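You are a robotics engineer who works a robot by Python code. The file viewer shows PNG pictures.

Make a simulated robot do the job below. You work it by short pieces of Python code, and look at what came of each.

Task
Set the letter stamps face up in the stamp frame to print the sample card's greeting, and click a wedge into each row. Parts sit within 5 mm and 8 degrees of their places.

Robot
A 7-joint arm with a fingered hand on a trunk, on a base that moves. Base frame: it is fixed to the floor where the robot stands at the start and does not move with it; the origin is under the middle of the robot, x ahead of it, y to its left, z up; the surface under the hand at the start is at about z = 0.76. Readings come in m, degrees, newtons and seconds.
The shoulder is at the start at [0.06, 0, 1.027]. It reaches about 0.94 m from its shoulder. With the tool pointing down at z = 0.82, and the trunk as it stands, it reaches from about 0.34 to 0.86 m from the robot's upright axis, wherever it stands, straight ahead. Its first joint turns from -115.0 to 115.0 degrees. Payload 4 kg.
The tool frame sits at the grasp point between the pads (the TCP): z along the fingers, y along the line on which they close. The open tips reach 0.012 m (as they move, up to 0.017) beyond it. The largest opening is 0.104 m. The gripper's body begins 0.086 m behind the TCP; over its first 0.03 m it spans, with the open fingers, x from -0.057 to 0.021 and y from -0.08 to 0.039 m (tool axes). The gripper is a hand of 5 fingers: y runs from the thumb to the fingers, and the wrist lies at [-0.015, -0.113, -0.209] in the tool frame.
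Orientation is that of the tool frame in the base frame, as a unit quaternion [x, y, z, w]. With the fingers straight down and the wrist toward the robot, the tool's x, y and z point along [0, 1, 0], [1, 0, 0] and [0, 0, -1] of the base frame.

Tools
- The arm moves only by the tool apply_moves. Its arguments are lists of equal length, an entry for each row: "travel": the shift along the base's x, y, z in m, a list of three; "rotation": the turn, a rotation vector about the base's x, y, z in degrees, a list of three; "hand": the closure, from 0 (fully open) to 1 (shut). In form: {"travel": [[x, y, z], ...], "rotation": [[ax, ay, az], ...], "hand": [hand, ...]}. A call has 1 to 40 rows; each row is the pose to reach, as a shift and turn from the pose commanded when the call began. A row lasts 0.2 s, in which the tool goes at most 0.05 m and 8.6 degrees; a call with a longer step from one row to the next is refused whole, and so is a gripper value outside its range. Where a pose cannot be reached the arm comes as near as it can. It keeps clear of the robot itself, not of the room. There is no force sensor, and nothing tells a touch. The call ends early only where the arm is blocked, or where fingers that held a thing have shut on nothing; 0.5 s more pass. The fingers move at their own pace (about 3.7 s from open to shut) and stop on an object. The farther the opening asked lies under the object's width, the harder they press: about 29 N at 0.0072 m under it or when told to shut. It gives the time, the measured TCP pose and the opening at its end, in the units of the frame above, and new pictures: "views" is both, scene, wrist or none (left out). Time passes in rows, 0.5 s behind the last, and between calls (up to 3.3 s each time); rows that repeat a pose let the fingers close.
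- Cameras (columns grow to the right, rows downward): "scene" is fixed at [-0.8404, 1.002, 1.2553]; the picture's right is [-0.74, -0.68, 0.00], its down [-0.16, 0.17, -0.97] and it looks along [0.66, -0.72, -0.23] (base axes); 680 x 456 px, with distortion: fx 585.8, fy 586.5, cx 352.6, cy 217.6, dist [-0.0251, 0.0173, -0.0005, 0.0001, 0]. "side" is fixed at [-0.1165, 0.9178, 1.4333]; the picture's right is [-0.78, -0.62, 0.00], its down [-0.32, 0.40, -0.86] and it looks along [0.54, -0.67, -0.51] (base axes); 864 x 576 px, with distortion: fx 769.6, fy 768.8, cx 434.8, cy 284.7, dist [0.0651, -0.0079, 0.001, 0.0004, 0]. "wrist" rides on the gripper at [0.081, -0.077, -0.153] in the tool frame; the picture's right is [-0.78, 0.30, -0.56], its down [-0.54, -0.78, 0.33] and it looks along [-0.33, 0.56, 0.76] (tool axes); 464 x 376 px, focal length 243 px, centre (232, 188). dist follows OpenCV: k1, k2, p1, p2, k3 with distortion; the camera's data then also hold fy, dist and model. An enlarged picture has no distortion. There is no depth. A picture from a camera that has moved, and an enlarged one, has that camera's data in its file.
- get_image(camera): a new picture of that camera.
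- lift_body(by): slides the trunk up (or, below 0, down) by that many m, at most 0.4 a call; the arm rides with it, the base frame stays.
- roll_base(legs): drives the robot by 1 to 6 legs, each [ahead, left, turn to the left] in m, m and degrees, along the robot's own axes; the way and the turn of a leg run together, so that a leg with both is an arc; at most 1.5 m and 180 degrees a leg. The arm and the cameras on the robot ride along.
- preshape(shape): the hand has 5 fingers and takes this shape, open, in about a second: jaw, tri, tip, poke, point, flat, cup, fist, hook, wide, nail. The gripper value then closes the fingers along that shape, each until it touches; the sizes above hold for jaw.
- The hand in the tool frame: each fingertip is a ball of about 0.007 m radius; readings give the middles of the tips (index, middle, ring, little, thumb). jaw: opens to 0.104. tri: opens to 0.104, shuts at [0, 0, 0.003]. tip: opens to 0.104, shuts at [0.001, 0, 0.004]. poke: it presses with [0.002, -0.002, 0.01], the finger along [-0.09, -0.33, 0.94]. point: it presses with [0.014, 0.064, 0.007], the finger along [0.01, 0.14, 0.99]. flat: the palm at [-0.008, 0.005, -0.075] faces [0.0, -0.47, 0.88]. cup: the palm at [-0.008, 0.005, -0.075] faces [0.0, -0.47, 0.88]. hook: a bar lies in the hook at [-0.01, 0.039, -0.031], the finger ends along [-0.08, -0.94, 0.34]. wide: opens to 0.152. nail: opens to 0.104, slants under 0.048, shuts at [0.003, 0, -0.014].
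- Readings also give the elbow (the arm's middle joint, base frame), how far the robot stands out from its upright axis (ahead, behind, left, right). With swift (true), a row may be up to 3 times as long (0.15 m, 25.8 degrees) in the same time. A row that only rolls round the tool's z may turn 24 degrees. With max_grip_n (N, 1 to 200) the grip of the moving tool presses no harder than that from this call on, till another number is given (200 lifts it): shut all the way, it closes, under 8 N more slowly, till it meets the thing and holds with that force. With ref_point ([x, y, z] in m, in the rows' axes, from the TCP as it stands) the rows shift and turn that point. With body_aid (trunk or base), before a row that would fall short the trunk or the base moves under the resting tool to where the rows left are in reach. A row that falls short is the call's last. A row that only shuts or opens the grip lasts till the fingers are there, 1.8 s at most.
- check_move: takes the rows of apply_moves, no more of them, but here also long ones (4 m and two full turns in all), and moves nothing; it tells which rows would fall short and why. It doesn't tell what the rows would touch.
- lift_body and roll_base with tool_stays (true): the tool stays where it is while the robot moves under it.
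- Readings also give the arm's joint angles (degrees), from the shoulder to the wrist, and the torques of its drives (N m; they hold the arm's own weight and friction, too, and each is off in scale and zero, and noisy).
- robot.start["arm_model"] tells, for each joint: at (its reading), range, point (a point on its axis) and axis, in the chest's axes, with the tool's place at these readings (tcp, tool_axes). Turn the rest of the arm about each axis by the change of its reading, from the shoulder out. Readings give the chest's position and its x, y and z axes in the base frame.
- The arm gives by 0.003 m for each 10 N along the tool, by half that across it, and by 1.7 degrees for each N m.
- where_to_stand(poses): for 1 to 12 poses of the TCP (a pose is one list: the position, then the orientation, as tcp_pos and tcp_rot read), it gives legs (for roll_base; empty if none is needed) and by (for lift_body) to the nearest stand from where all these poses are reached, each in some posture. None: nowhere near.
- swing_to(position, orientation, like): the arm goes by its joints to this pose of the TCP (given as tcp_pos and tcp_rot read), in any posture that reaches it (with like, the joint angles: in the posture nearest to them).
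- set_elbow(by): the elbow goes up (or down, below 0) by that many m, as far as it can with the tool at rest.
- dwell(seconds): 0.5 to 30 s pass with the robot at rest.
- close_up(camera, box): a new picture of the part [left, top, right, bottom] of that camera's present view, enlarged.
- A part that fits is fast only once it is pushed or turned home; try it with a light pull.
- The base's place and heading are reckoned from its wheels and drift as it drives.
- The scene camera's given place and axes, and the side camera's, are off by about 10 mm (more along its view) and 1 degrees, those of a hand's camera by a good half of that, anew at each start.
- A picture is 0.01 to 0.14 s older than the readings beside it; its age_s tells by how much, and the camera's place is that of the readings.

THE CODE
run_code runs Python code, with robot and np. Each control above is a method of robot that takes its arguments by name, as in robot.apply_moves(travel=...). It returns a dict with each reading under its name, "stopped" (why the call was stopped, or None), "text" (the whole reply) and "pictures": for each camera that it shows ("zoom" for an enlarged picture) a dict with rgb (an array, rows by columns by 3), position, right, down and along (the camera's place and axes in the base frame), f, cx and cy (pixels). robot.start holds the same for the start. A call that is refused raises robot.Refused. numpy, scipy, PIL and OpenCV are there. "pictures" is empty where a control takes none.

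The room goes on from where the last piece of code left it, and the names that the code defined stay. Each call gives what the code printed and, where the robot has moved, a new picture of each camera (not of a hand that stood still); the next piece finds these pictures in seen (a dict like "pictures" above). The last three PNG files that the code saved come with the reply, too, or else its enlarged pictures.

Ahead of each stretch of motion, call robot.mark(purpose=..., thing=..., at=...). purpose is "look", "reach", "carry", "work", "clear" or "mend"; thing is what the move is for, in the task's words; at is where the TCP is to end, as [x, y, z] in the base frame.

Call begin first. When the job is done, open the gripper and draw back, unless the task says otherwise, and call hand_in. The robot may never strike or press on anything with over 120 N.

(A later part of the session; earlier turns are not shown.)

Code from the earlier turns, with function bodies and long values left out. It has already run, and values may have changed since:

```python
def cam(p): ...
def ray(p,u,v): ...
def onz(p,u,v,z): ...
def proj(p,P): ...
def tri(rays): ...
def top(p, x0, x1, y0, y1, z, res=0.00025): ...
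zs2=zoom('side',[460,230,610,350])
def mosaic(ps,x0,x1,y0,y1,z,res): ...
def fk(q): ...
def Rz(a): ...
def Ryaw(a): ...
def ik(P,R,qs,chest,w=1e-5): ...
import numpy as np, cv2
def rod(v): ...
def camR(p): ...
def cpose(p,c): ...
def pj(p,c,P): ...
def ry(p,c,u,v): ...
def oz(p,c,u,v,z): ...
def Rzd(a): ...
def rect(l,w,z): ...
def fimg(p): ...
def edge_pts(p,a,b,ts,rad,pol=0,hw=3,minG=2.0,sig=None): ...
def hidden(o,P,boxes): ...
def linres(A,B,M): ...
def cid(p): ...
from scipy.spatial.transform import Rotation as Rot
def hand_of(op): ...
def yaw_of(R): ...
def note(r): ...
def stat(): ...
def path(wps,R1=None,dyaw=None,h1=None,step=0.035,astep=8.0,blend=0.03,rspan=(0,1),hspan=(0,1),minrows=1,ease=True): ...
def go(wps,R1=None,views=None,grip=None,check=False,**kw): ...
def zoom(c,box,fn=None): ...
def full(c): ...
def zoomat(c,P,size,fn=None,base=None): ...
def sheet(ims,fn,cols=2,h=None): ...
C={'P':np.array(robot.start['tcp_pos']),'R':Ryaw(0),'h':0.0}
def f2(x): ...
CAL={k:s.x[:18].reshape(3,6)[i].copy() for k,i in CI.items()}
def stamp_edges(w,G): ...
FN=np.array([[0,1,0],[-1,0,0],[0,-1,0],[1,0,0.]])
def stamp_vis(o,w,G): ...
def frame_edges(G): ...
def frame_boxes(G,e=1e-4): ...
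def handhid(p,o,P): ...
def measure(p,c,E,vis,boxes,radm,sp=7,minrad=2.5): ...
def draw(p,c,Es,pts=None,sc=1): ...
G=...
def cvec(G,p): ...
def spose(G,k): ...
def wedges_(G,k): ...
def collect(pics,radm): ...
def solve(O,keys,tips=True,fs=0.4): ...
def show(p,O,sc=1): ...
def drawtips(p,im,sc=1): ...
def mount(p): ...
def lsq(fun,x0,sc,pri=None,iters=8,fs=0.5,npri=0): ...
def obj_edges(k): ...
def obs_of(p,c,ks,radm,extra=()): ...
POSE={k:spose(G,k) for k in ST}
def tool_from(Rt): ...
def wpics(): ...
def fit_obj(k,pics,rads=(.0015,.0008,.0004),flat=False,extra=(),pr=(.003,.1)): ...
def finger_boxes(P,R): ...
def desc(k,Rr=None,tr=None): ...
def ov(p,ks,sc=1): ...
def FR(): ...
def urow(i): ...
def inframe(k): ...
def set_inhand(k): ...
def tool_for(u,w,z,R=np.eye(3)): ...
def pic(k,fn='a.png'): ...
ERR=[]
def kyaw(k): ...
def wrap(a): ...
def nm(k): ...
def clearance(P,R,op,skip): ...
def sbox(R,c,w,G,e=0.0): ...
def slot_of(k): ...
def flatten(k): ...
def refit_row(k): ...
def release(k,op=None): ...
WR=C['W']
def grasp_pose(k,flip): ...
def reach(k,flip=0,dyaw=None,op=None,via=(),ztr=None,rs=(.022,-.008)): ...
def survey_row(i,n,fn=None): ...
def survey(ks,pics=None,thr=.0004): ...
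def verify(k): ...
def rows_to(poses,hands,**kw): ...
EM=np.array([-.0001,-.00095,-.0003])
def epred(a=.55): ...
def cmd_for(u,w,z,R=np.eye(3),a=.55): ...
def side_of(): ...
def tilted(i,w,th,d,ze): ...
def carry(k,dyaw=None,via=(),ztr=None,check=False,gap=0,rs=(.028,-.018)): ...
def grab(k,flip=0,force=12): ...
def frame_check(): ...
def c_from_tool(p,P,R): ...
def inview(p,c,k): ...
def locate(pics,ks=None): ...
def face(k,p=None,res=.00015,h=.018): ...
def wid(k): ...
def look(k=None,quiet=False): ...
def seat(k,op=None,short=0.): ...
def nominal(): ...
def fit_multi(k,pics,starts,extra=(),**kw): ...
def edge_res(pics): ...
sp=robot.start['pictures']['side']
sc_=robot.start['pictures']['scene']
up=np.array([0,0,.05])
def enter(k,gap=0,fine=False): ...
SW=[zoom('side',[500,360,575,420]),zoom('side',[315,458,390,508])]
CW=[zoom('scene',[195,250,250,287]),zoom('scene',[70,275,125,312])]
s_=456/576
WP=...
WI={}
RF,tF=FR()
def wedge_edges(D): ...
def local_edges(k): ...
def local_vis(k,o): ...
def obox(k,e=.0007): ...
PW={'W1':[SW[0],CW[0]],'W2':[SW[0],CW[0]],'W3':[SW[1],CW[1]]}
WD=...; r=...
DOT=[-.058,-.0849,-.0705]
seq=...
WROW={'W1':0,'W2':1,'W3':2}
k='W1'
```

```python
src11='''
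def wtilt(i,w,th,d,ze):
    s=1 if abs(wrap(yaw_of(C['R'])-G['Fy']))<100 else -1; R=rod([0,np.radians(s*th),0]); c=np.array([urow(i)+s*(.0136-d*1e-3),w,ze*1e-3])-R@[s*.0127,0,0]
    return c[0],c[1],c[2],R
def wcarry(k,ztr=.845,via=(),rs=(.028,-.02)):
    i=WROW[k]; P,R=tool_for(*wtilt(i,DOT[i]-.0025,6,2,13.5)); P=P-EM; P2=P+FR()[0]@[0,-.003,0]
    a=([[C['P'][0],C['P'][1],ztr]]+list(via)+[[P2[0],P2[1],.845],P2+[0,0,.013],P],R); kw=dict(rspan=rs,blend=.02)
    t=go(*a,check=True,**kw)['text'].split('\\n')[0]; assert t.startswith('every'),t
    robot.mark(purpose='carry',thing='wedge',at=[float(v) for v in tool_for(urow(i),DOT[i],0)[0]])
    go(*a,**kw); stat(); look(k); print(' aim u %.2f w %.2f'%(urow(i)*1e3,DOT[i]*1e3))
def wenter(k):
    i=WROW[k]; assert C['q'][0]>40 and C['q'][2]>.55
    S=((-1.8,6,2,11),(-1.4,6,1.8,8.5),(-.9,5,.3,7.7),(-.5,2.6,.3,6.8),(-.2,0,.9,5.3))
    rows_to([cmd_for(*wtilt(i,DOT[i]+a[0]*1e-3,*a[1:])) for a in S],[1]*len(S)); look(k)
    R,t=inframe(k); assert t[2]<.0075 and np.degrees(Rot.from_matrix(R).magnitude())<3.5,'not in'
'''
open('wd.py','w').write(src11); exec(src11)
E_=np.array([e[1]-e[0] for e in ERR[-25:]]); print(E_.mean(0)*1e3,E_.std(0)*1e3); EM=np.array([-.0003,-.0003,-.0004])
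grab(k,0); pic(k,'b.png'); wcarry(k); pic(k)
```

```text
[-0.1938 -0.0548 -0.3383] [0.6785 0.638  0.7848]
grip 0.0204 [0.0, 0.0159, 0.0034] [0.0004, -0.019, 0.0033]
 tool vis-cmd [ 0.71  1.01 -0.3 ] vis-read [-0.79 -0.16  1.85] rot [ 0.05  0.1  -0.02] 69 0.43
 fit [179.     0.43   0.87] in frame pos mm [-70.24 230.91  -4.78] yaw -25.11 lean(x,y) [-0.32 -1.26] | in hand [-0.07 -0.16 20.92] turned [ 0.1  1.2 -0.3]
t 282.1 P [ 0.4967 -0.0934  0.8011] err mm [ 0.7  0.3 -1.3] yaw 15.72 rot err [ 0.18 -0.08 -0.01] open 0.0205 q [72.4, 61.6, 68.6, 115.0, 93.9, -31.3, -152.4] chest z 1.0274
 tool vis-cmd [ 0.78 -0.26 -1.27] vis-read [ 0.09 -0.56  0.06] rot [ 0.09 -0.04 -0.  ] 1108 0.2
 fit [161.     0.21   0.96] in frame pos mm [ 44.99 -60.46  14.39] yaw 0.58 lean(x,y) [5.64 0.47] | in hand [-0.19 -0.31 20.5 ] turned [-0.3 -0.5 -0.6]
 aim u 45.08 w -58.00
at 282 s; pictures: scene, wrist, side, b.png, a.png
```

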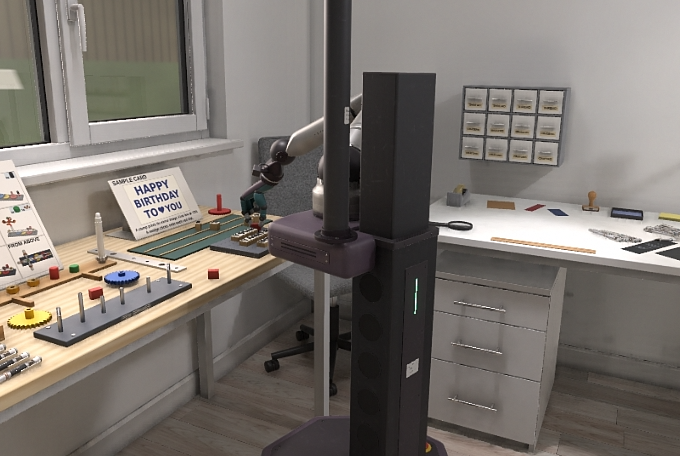

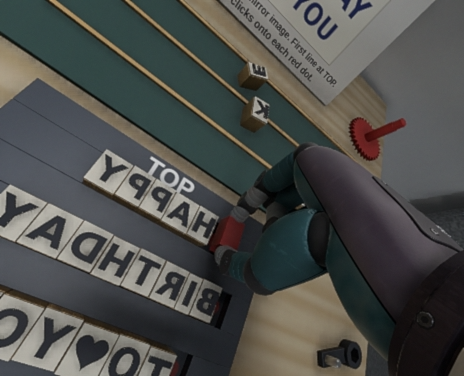

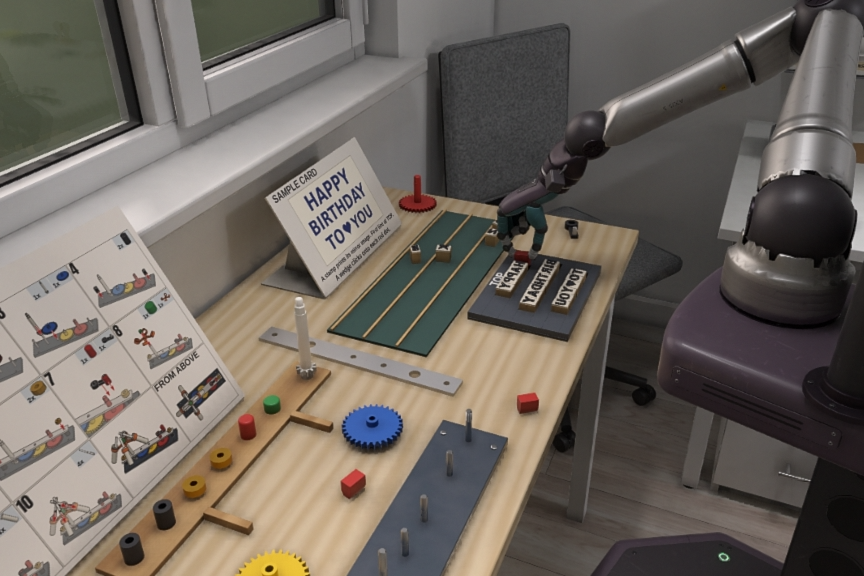

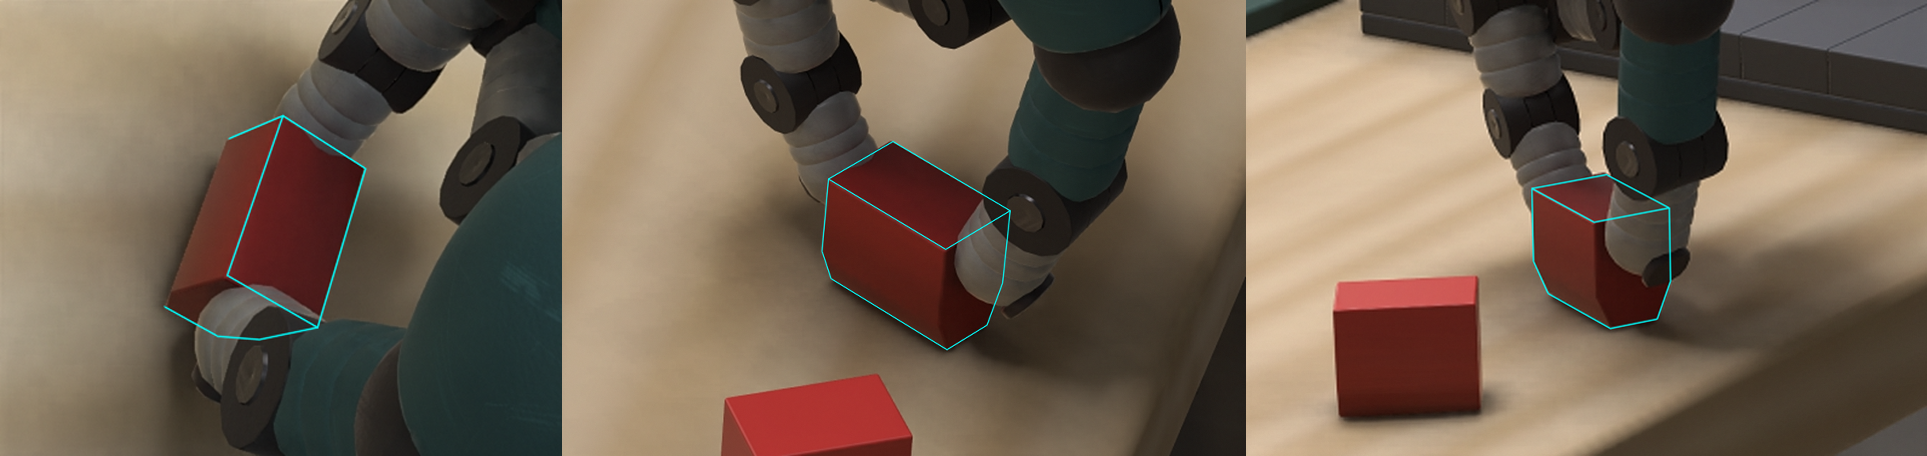

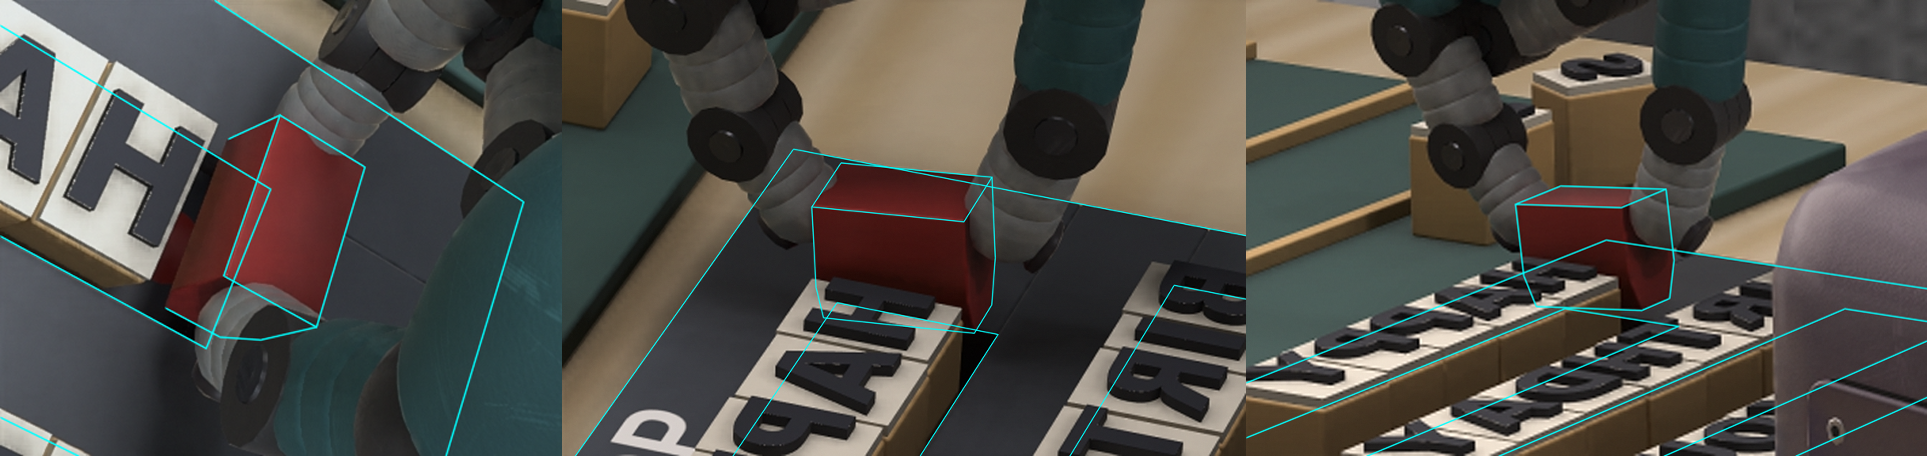

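```python
wenter(k); print(C['r']['joint torques']); i=WROW[k]
rows_to([cmd_for(urow(i),DOT[i],z) for z in (.0028,.0008)],[1,1]); look(k); print(C['r']['joint torques']); pic(k); stat()
```

```text
tool vis-cmd [-0.28  0.29 -1.18] vis-read [-0.4  -1.21 -0.39] rot [-0.08  0.   -0.1 ] 1201 0.18
 fit [119.     0.18   0.96] in frame pos mm [ 44.71 -57.5    4.99] yaw -0.00 lean(x,y) [-0.  -0.1] | in hand [-0.15 -0.25 20.51] turned [-0.1  0.2 -0.1]
[0.54, -13.75, 6.5, -2.15, -0.23, 0.75, 0.05]
 tool vis-cmd [-0.12 -0.15 -0.51] vis-read [-0.15  0.27 -0.46] rot [ 0.09  0.06 -0.08] 1212 0.19
 fit [72.   0.1  1. ] in frame pos mm [ 44.98 -57.55   1.5 ] yaw -0.04 lean(x,y) [-0.01 -1.4 ] | in hand [ 0.46 -0.47 20.13] turned [-0.   1.3 -0. ]
[-0.29, -13.73, 6.25, -2.55, -0.24, 0.68, 0.06]
t 284.4 P [ 0.4946 -0.0927  0.7885] err mm [ 0.  -0.4 -0.1] yaw 15.12 rot err [-0.08  0.02  0.02] open 0.0205 q [74.4, 62.9, 65.8, 118.6, 78.9, -24.4, -140.2] chest z 1.0274
at 284 s; pictures: scene, wrist, side, a.png
```

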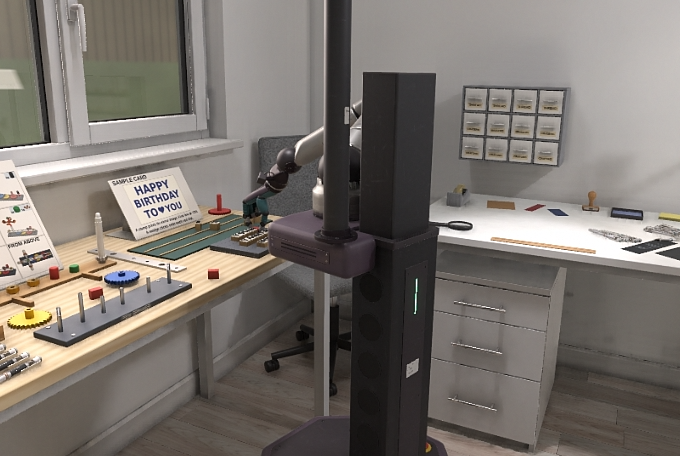

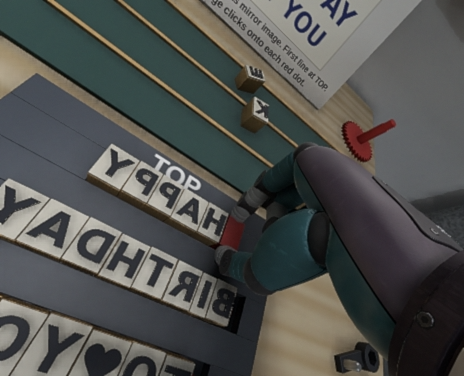

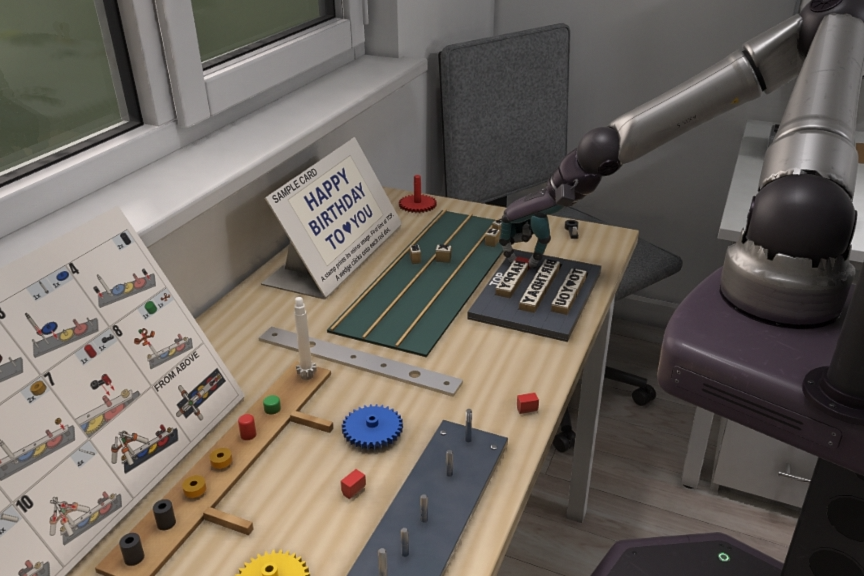

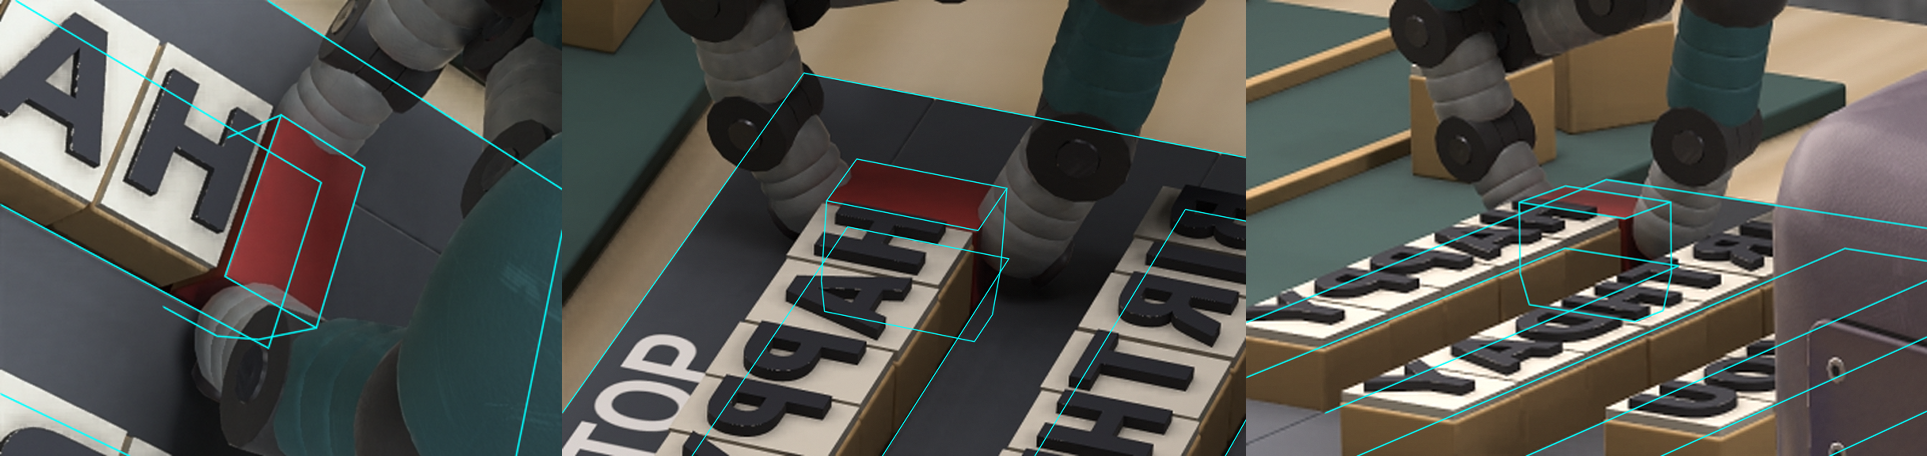

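```python
robot.mark(purpose='work',thing='wedge',at=[float(v) for v in tF+RF@[urow(i),DOT[i],.032]])
rows_to([(C['P'],C['R'])],[hand_of(.033)]); look(k); pic(k); print(C['r']['fingertips'])
```

```text
tool vis-cmd [ 0.09  0.07 -1.13] vis-read [-0.33 -0.31  0.42] rot [ 0.07  0.02 -0.08] 1209 0.2
 fit [140.     0.19   0.99] in frame pos mm [ 45.07 -57.54   1.58] yaw -0.38 lean(x,y) [-0.18 -1.11] | in hand [ 0.34 -0.66 19.43] turned [-0.1 -0.3  0.3]
[[0.0, 0.0241, 0.0045], [-0.0085, -0.0037, -0.0473], [-0.0251, -0.0063, -0.0562], [-0.0367, -0.0081, -0.0637], [0.0004, -0.0247, 0.0029]]
at 286 s; pictures: scene, wrist, side, a.png
```

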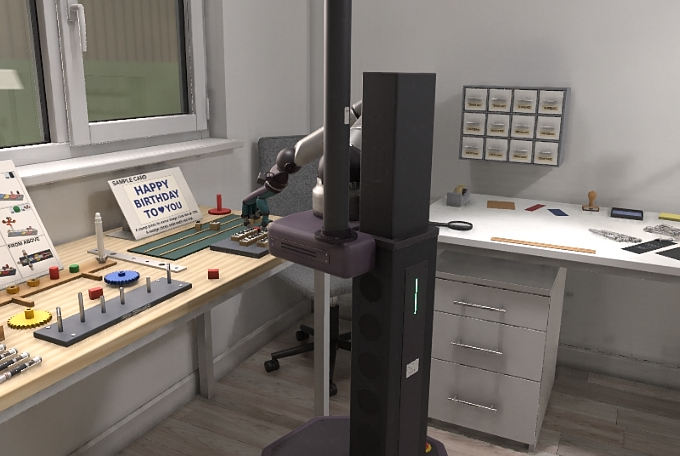

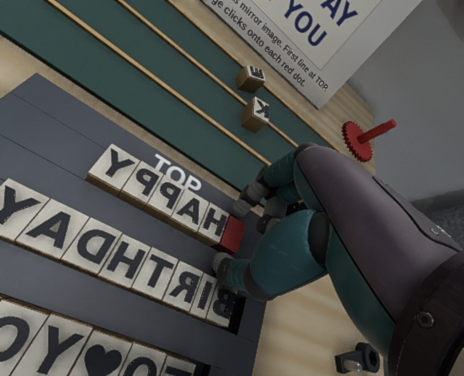

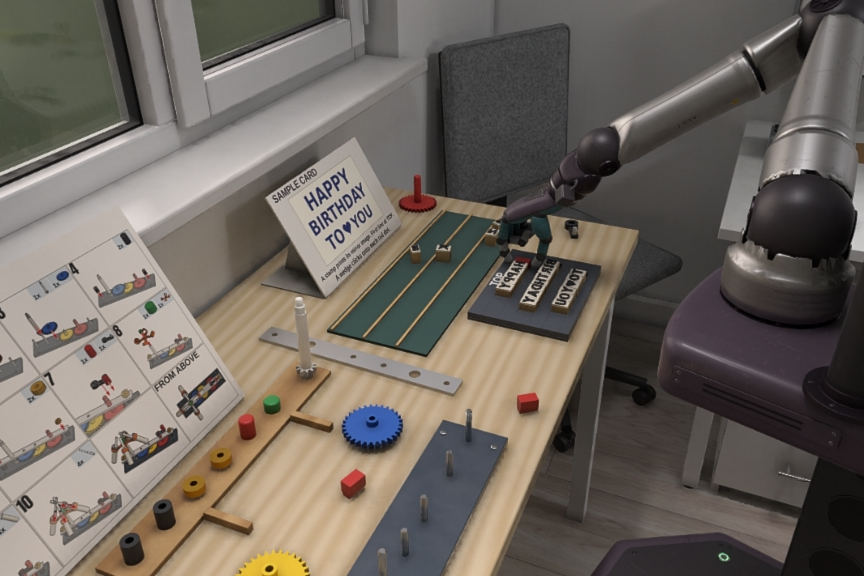

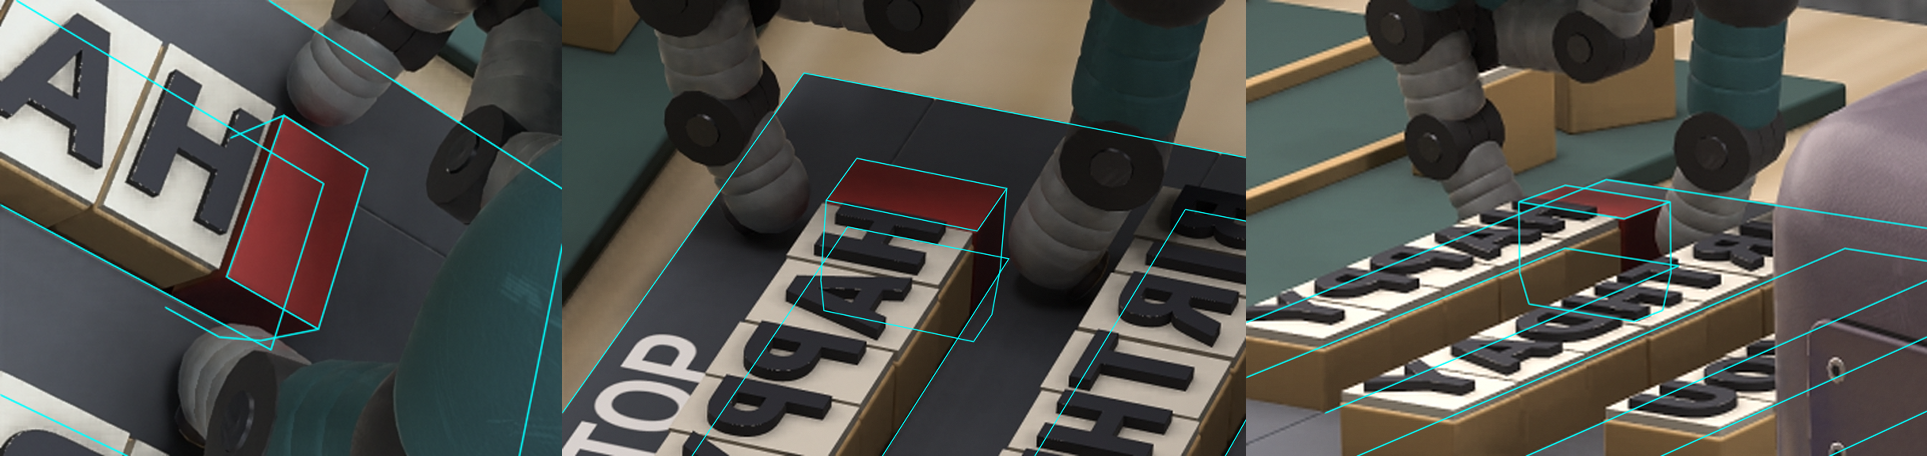

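```python
src12='''
def tcp_at(i,dw,z,du=0): RF,tF=FR(); return tF+RF@[urow(i)+du,DOT[i]+dw,z]-epred(.5),Ryaw(G['Fy'])
def wlook(k,zs=(0,.0015),cams=('side',)):
    C['held']=k; look(); i=WROW[k]; RF,tF=FR(); Rw=RF@np.round(RF.T@POSE[k][0])
    t0=tF+RF@[urow(i),DOT[i],0]; C['H']=[zoomat(c,t0+[0,0,.024],.09) for c in cams]; res=[]
    for z in zs:
        POSE[k]=(Rw,t0+[0,0,z]); q=fit_obj(k,[C['W'][0]]+C['H'],rads=(.001,.0005,.0004),extra=finger_boxes(C['Pv'],C['Rv']),pr=(.001,.02)); res.append((q[0]*q[2]/(1+q[1]),q,POSE[k]))
    _,C['q'],POSE[k]=max(res,key=lambda a:a[0])
    print(' wedge',np.round(C['q'],2),desc(k,RF,tF),'| tcp in frame',np.round((C['Pv']-tF)@RF*1e3,1),'torq',C['r']['joint torques'][:5],'open',C['r']['opening'])
'''
open('wd2.py','w').write(src12); exec(src12)
A=tcp_at(i,-.0014,.040)
rows_to([(C['P']+[0,0,.010],C['R']),A,A],[C['h'],C['h'],.995]); wlook(k,cams=('side','scene')); pic(k); print(C['r']['fingertips'])
rows_to([tcp_at(i,-.0014,z) for z in (.036,.033,.030,.0275)],[.995]*4); wlook(k,cams=('side','scene')); pic(k,'b.png'); print(C['r']['fingertips'])
```

```text
tool vis-cmd [-0.76 -0.36 -1.62] vis-read [ 0.15 -0.17 -1.24] rot [-0.11  0.13 -0.15] 1147 0.18
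 wedge [97.    0.28  0.93] pos mm [ 45.27 -58.18   1.52] yaw -0.41 lean(x,y) [-0.65  0.19] | tcp in frame [ 44.4 -59.5  39.1] torq [0.15, -13.83, 6.57, -2.79, -0.18] open 0.0001
[[0.002, 0.0024, 0.0035], [-0.009, -0.0041, -0.0484], [-0.0248, -0.0067, -0.0575], [-0.0357, -0.0074, -0.0632], [-0.0002, -0.0082, 0.0035]]
 tool vis-cmd [-1.27  1.31  3.94] vis-read [-0.34  0.31  0.26] rot [-0.02  0.19 -0.06] 1187 0.18
 wedge [43.    0.13  0.92] pos mm [ 44.99 -58.21   0.47] yaw -0.43 lean(x,y) [-0.13  0.07] | tcp in frame [ 44.8 -57.6  32.4] torq [-0.45, -12.24, 3.11, -2.81, -0.27] open 0.0001
[[0.0024, 0.0014, 0.0026], [-0.0093, -0.0027, -0.0569], [-0.0251, -0.0052, -0.0636], [-0.037, -0.0066, -0.0697], [-0.0011, -0.0066, 0.0029]]
at 290 s; pictures: scene, wrist, side, a.png, b.png
```

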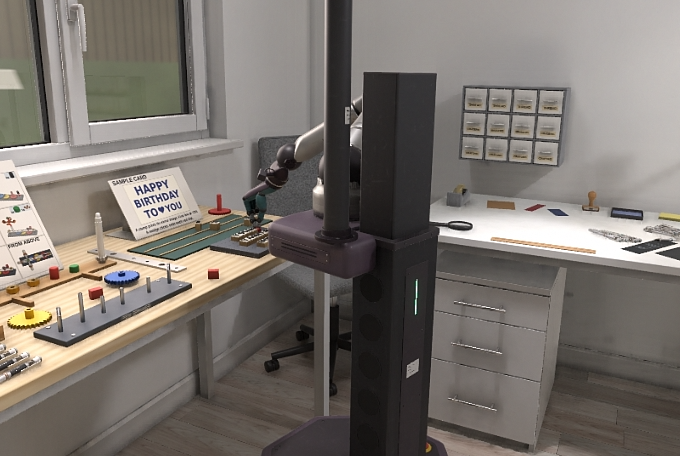

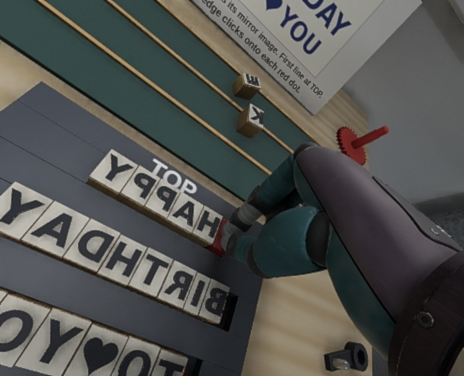

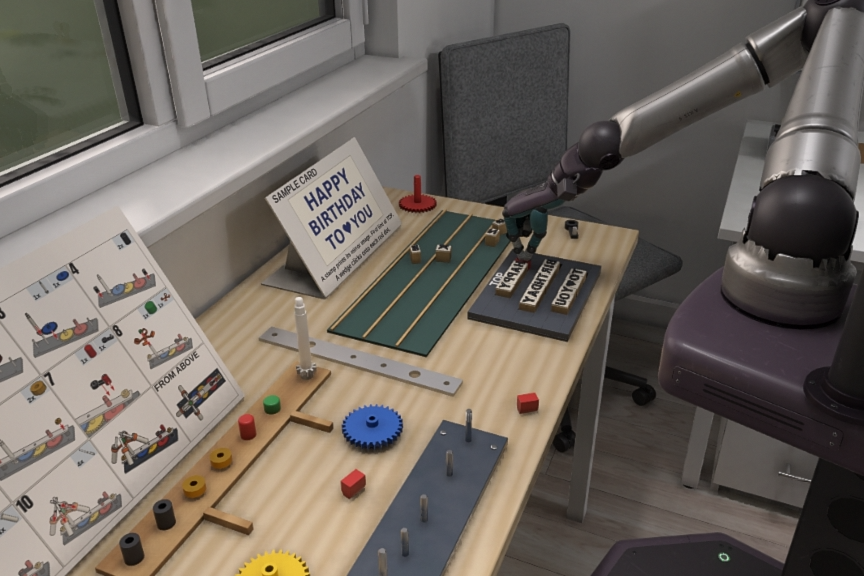

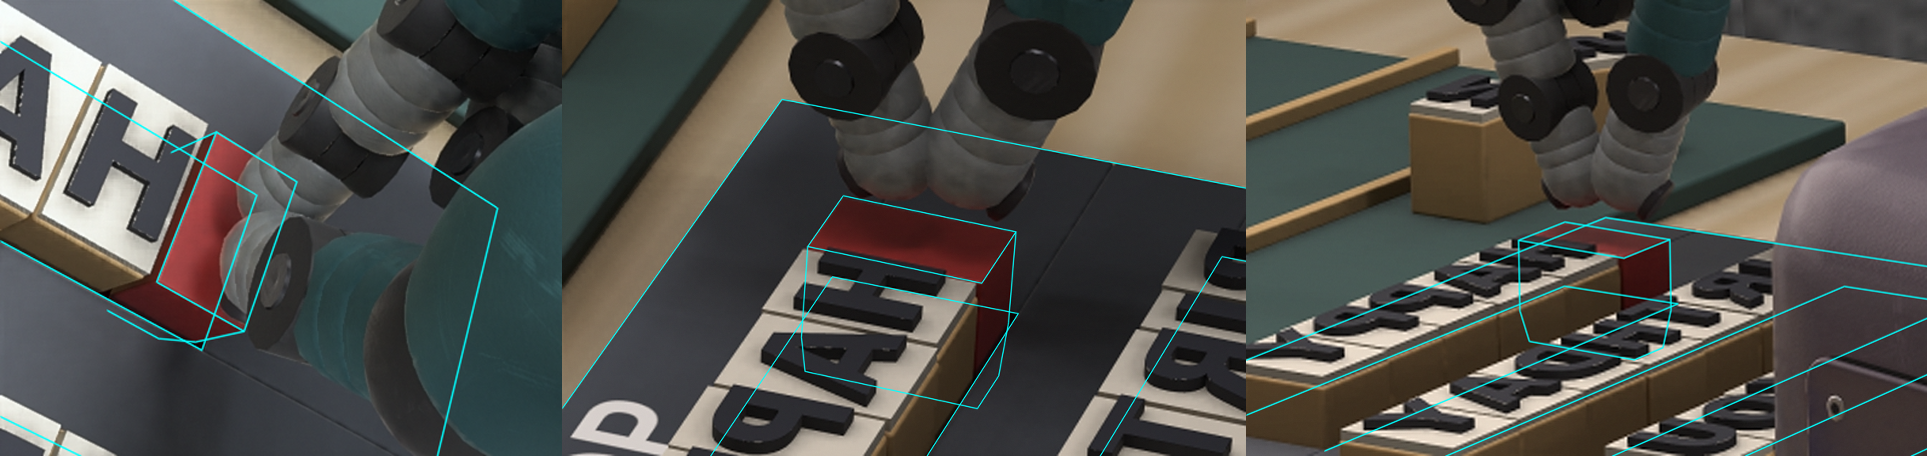

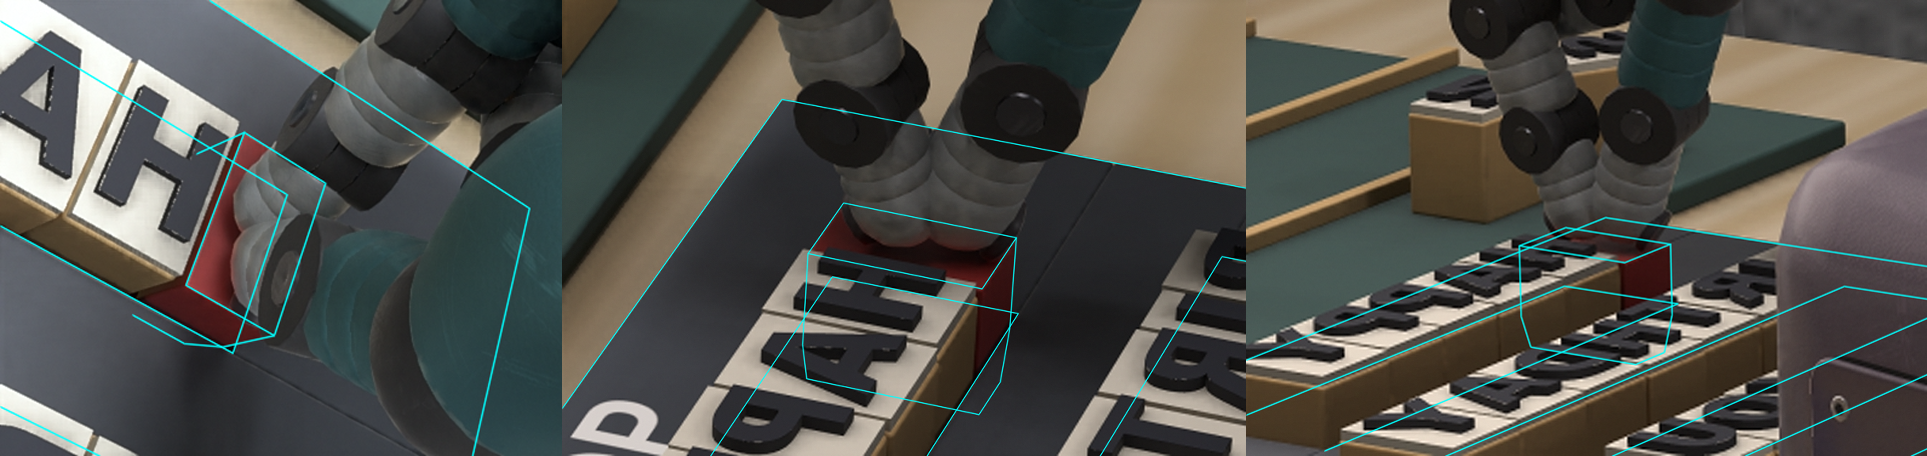

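```python
P=C['P']; rows_to([(P+RF@[0,-.0004,-.002],C['R']),(P+RF@[0,-.0008,-.004],C['R'])],[.995]*2); wlook(k,cams=('side','scene')); pic(k,'b.png'); print(C['r']['fingertips'])
```

```text
tool vis-cmd [-1.66  1.95  7.45] vis-read [-0.61 -0.02  0.17] rot [ 0.04  0.16 -0.07] 1189 0.18
 wedge [49.    0.13  0.89] pos mm [ 45.   -58.24   0.47] yaw -0.45 lean(x,y) [-0.15  0.13] | tcp in frame [ 44.6 -57.7  32. ] torq [-0.53, -10.49, 0.09, -2.45, -0.36] open 0.0001
[[0.0023, 0.0011, 0.003], [-0.0095, -0.0024, -0.0586], [-0.0249, -0.0052, -0.0649], [-0.0372, -0.0041, -0.0694], [-0.0013, -0.0067, 0.0021]]
at 291 s; pictures: scene, wrist, side, b.png
```

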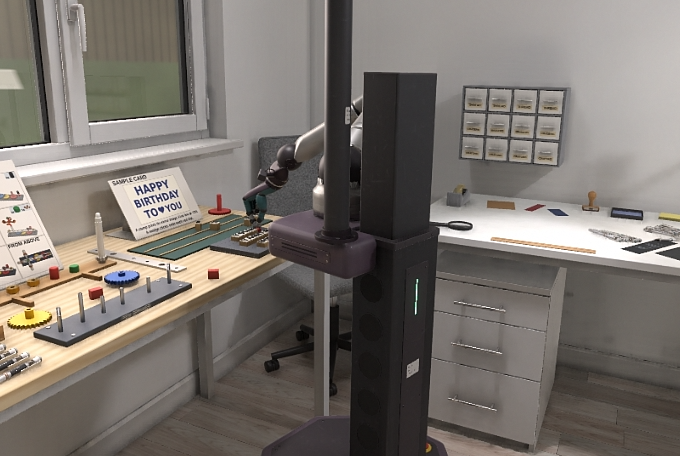

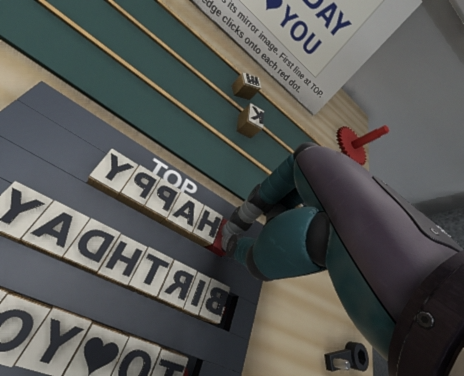

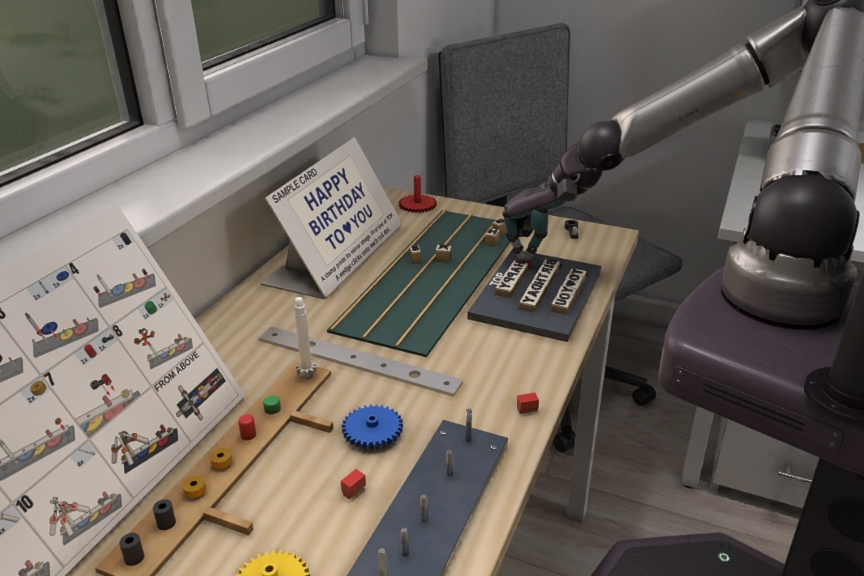

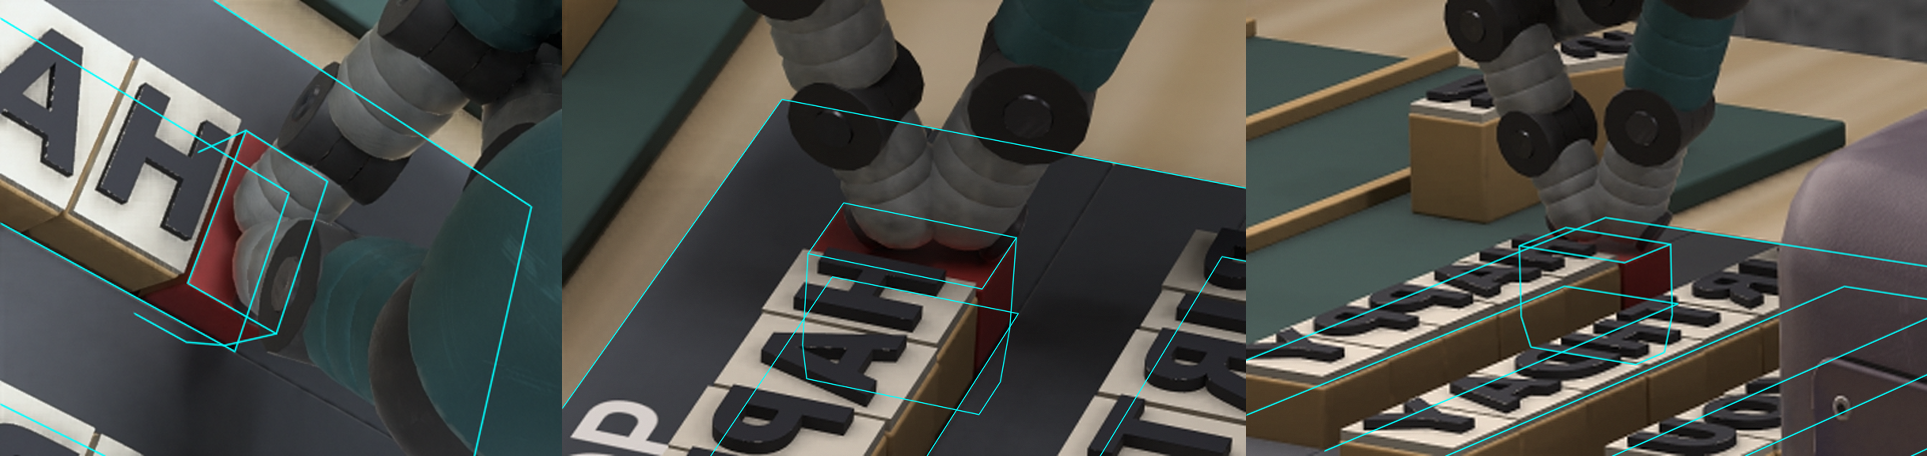

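```python
src13='''
def tcp0(i,dw,z,du=0): RF,tF=FR(); return tF+RF@[urow(i)+du,DOT[i]+dw,z]-EM,Ryaw(G['Fy'])
def wopen(k):
    i=WROW[k]; A=tcp0(i,-.001,.0385)
    rows_to([tcp0(i,-.0014,.032),A,A],[C['h'],C['h'],hand_of(.033)]); wlook(k)
def wpull(k):
    i=WROW[k]; z0=inframe(k)[1][2]; A=tcp_at(i,-.0007,.0222)
    robot.mark(purpose='work',thing='wedge',at=[float(v) for v in A[0]+[0,0,.002]])
    rows_to([tcp_at(i,-.0007,.030),tcp_at(i,-.0007,.024),A,A],[C['h']]*3+[1.0],max_grip_n=8); wlook(k); a=C['Pv'].copy(); print(C['r']['fingertips'])
    rows_to([(C['P']+[0,0,.002],C['R'])],[1.0]); wlook(k,zs=(0,.001,.0025)); print(' hand rose %.2f, wedge rose %.2f'%((C['Pv'][2]-a[2])*1e3,(inframe(k)[1][2]-z0)*1e3))
'''
open('wd3.py','w').write(src13); exec(src13)
wopen(k); pic(k); assert inframe(k)[1][2]<.0009
wpull(k); pic(k,'b.png')
```

```text
tool vis-cmd [-0.09 -0.63 -0.07] vis-read [-0.29 -0.17 -0.06] rot [-0.1   0.13 -0.15] 1151 0.18
 wedge [117.     0.16   0.98] pos mm [ 45.05 -57.91   0.33] yaw -0.28 lean(x,y) [-0.28 -0.79] | tcp in frame [ 45.2 -59.4  38.8] torq [0.06, -13.73, 6.47, -2.83, -0.18] open 0.0323
 tool vis-cmd [ 0.2  -0.48 -0.69] vis-read [-0.19 -0.87 -1.54] rot [-0.04  0.12 -0.15] 1217 0.18
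 wedge [66.    0.11  1.  ] pos mm [ 44.96 -57.75   0.36] yaw -0.44 lean(x,y) [ 0.01 -1.05] | tcp in frame [ 45.5 -58.8  21.7] torq [-0.19, -14.31, 6.75, -2.62, -0.12] open 0.0177
[[0.0005, 0.0166, 0.0044], [-0.0079, -0.0029, -0.0526], [-0.0243, -0.007, -0.0605], [-0.0363, -0.0066, -0.0673], [-0.0002, -0.0192, 0.0028]]
 tool vis-cmd [ 0.18 -0.59 -2.54] vis-read [-0.21 -0.88 -1.49] rot [-0.08  0.2  -0.17] 1216 0.19
 wedge [67.    0.11  1.  ] pos mm [ 44.97 -57.74   0.38] yaw -0.43 lean(x,y) [-0.07 -1.03] | tcp in frame [ 45.4 -58.9  21.9] torq [-0.5, -15.27, 8.03, -2.63, -0.12] open 0.0198
 hand rose 0.15, wedge rose 0.05
at 296 s; pictures: scene, wrist, side, a.png, b.png
```

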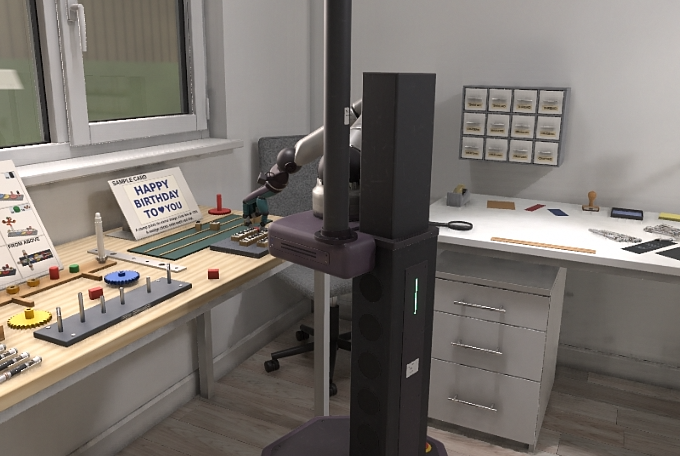

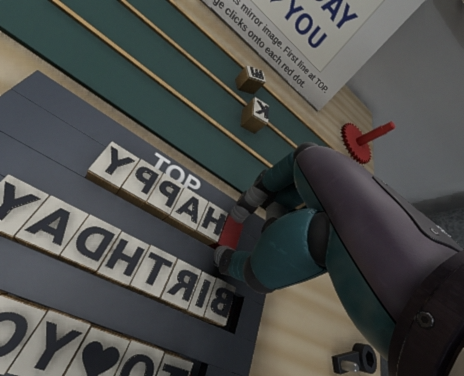

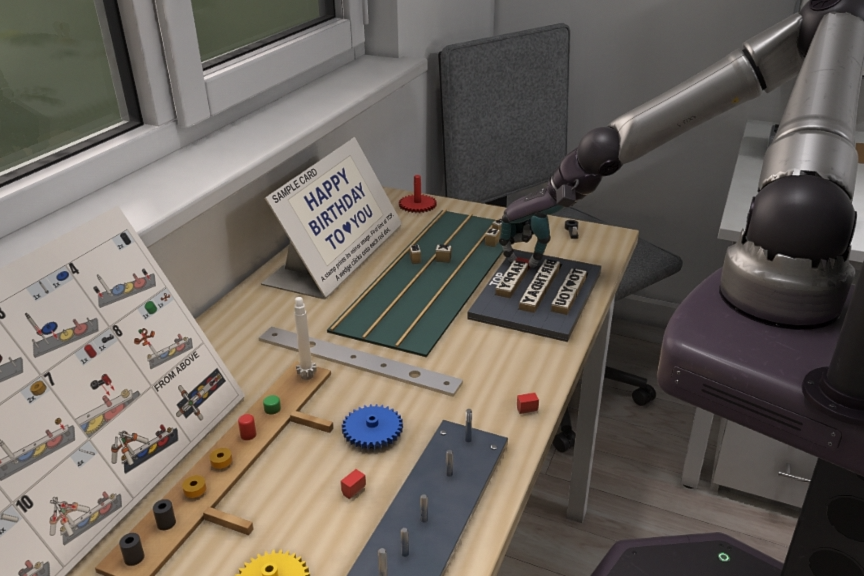

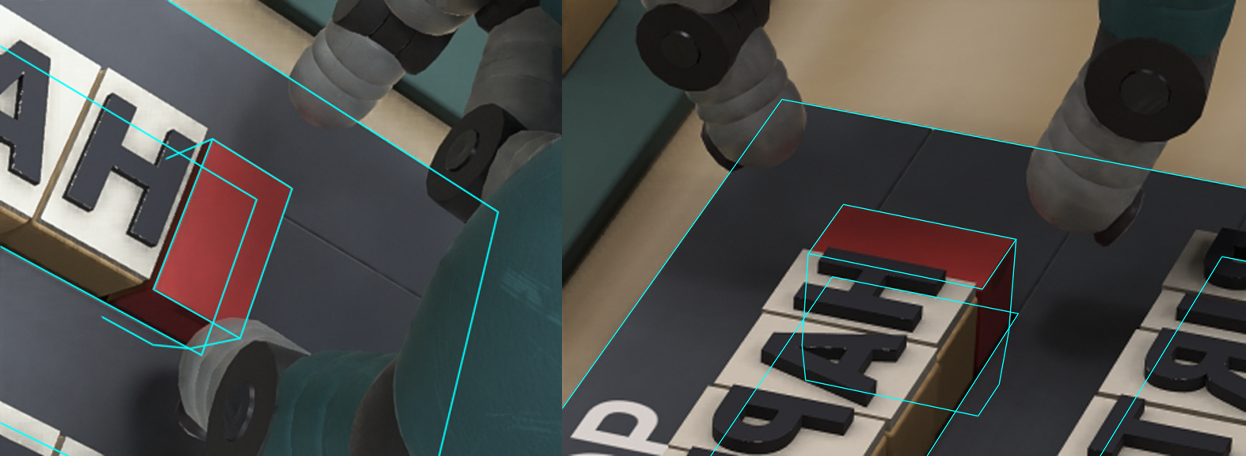

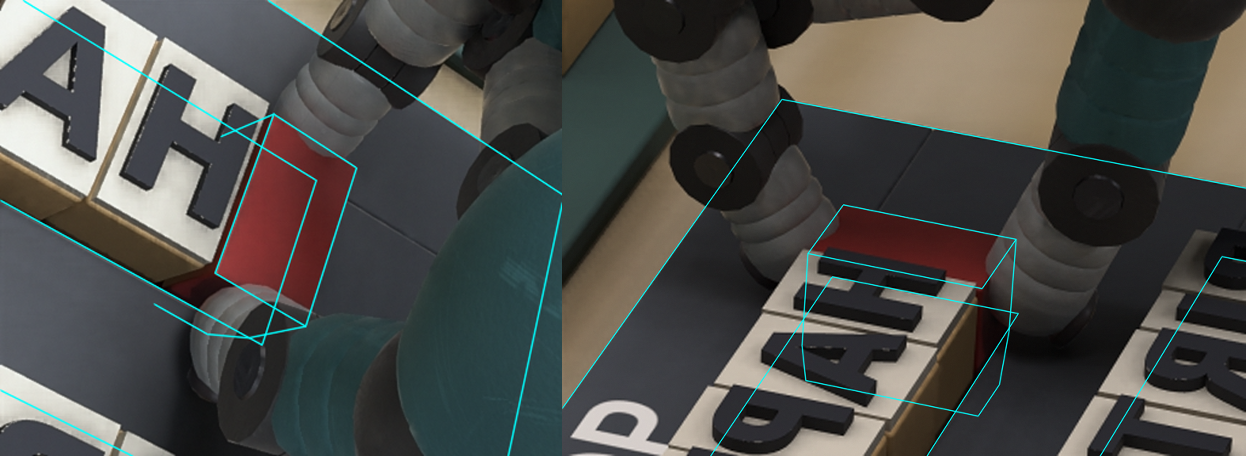

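```python
def wlet(k):
    robot.mark(purpose='clear',thing='wedge',at=[float(v) for v in C['P']+[0,0,.04]])
    P=C['P']-[0,0,.0015]; rows_to([(P,C['R']),(P,C['R'])],[1.0,hand_of(.033)]); wlook(k); C['held']=None; assert inframe(k)[1][2]<.0009
wlet(k)
k='W2'; OPEN=.036; reach(k,0,ztr=.845,rs=(.025,-.02)); verify(k); pic(k)
```

```text
tool vis-cmd [-0.08 -0.44 -1.19] vis-read [-0.17 -0.83 -1.54] rot [-0.05  0.15 -0.16] 1219 0.19
 wedge [122.     0.14   0.98] pos mm [ 44.98 -57.81   0.35] yaw -0.36 lean(x,y) [-0.13 -0.94] | tcp in frame [ 45.2 -58.7  21.7] torq [-0.01, -14.24, 6.66, -2.39, -0.18] open 0.032
t 301.3 P [0.2865 0.215  0.8025] err mm [-1.1  3.5 -1.4] yaw 52.08 rot err [-0.   -0.36 -0.3 ] open 0.0342 q [33.9, 62.5, 75.7, 146.3, 50.7, -45.8, -96.9] chest z 1.0267
 tool vis-cmd [-1.09  1.61 -1.39] vis-read [-0.02 -1.89  0.04] rot [-0.05 -0.3  -0.34] 98 0.26
 clearance (np.float64(201.2), 'Y2') [-0.0004, 0.0253, 0.0042] [-0.0004, -0.0266, 0.0028]
 target W2 moved [-0.  0.] -0.2 deg [224.     0.31   0.95]
at 301 s; pictures: scene, wrist, side, a.png
```

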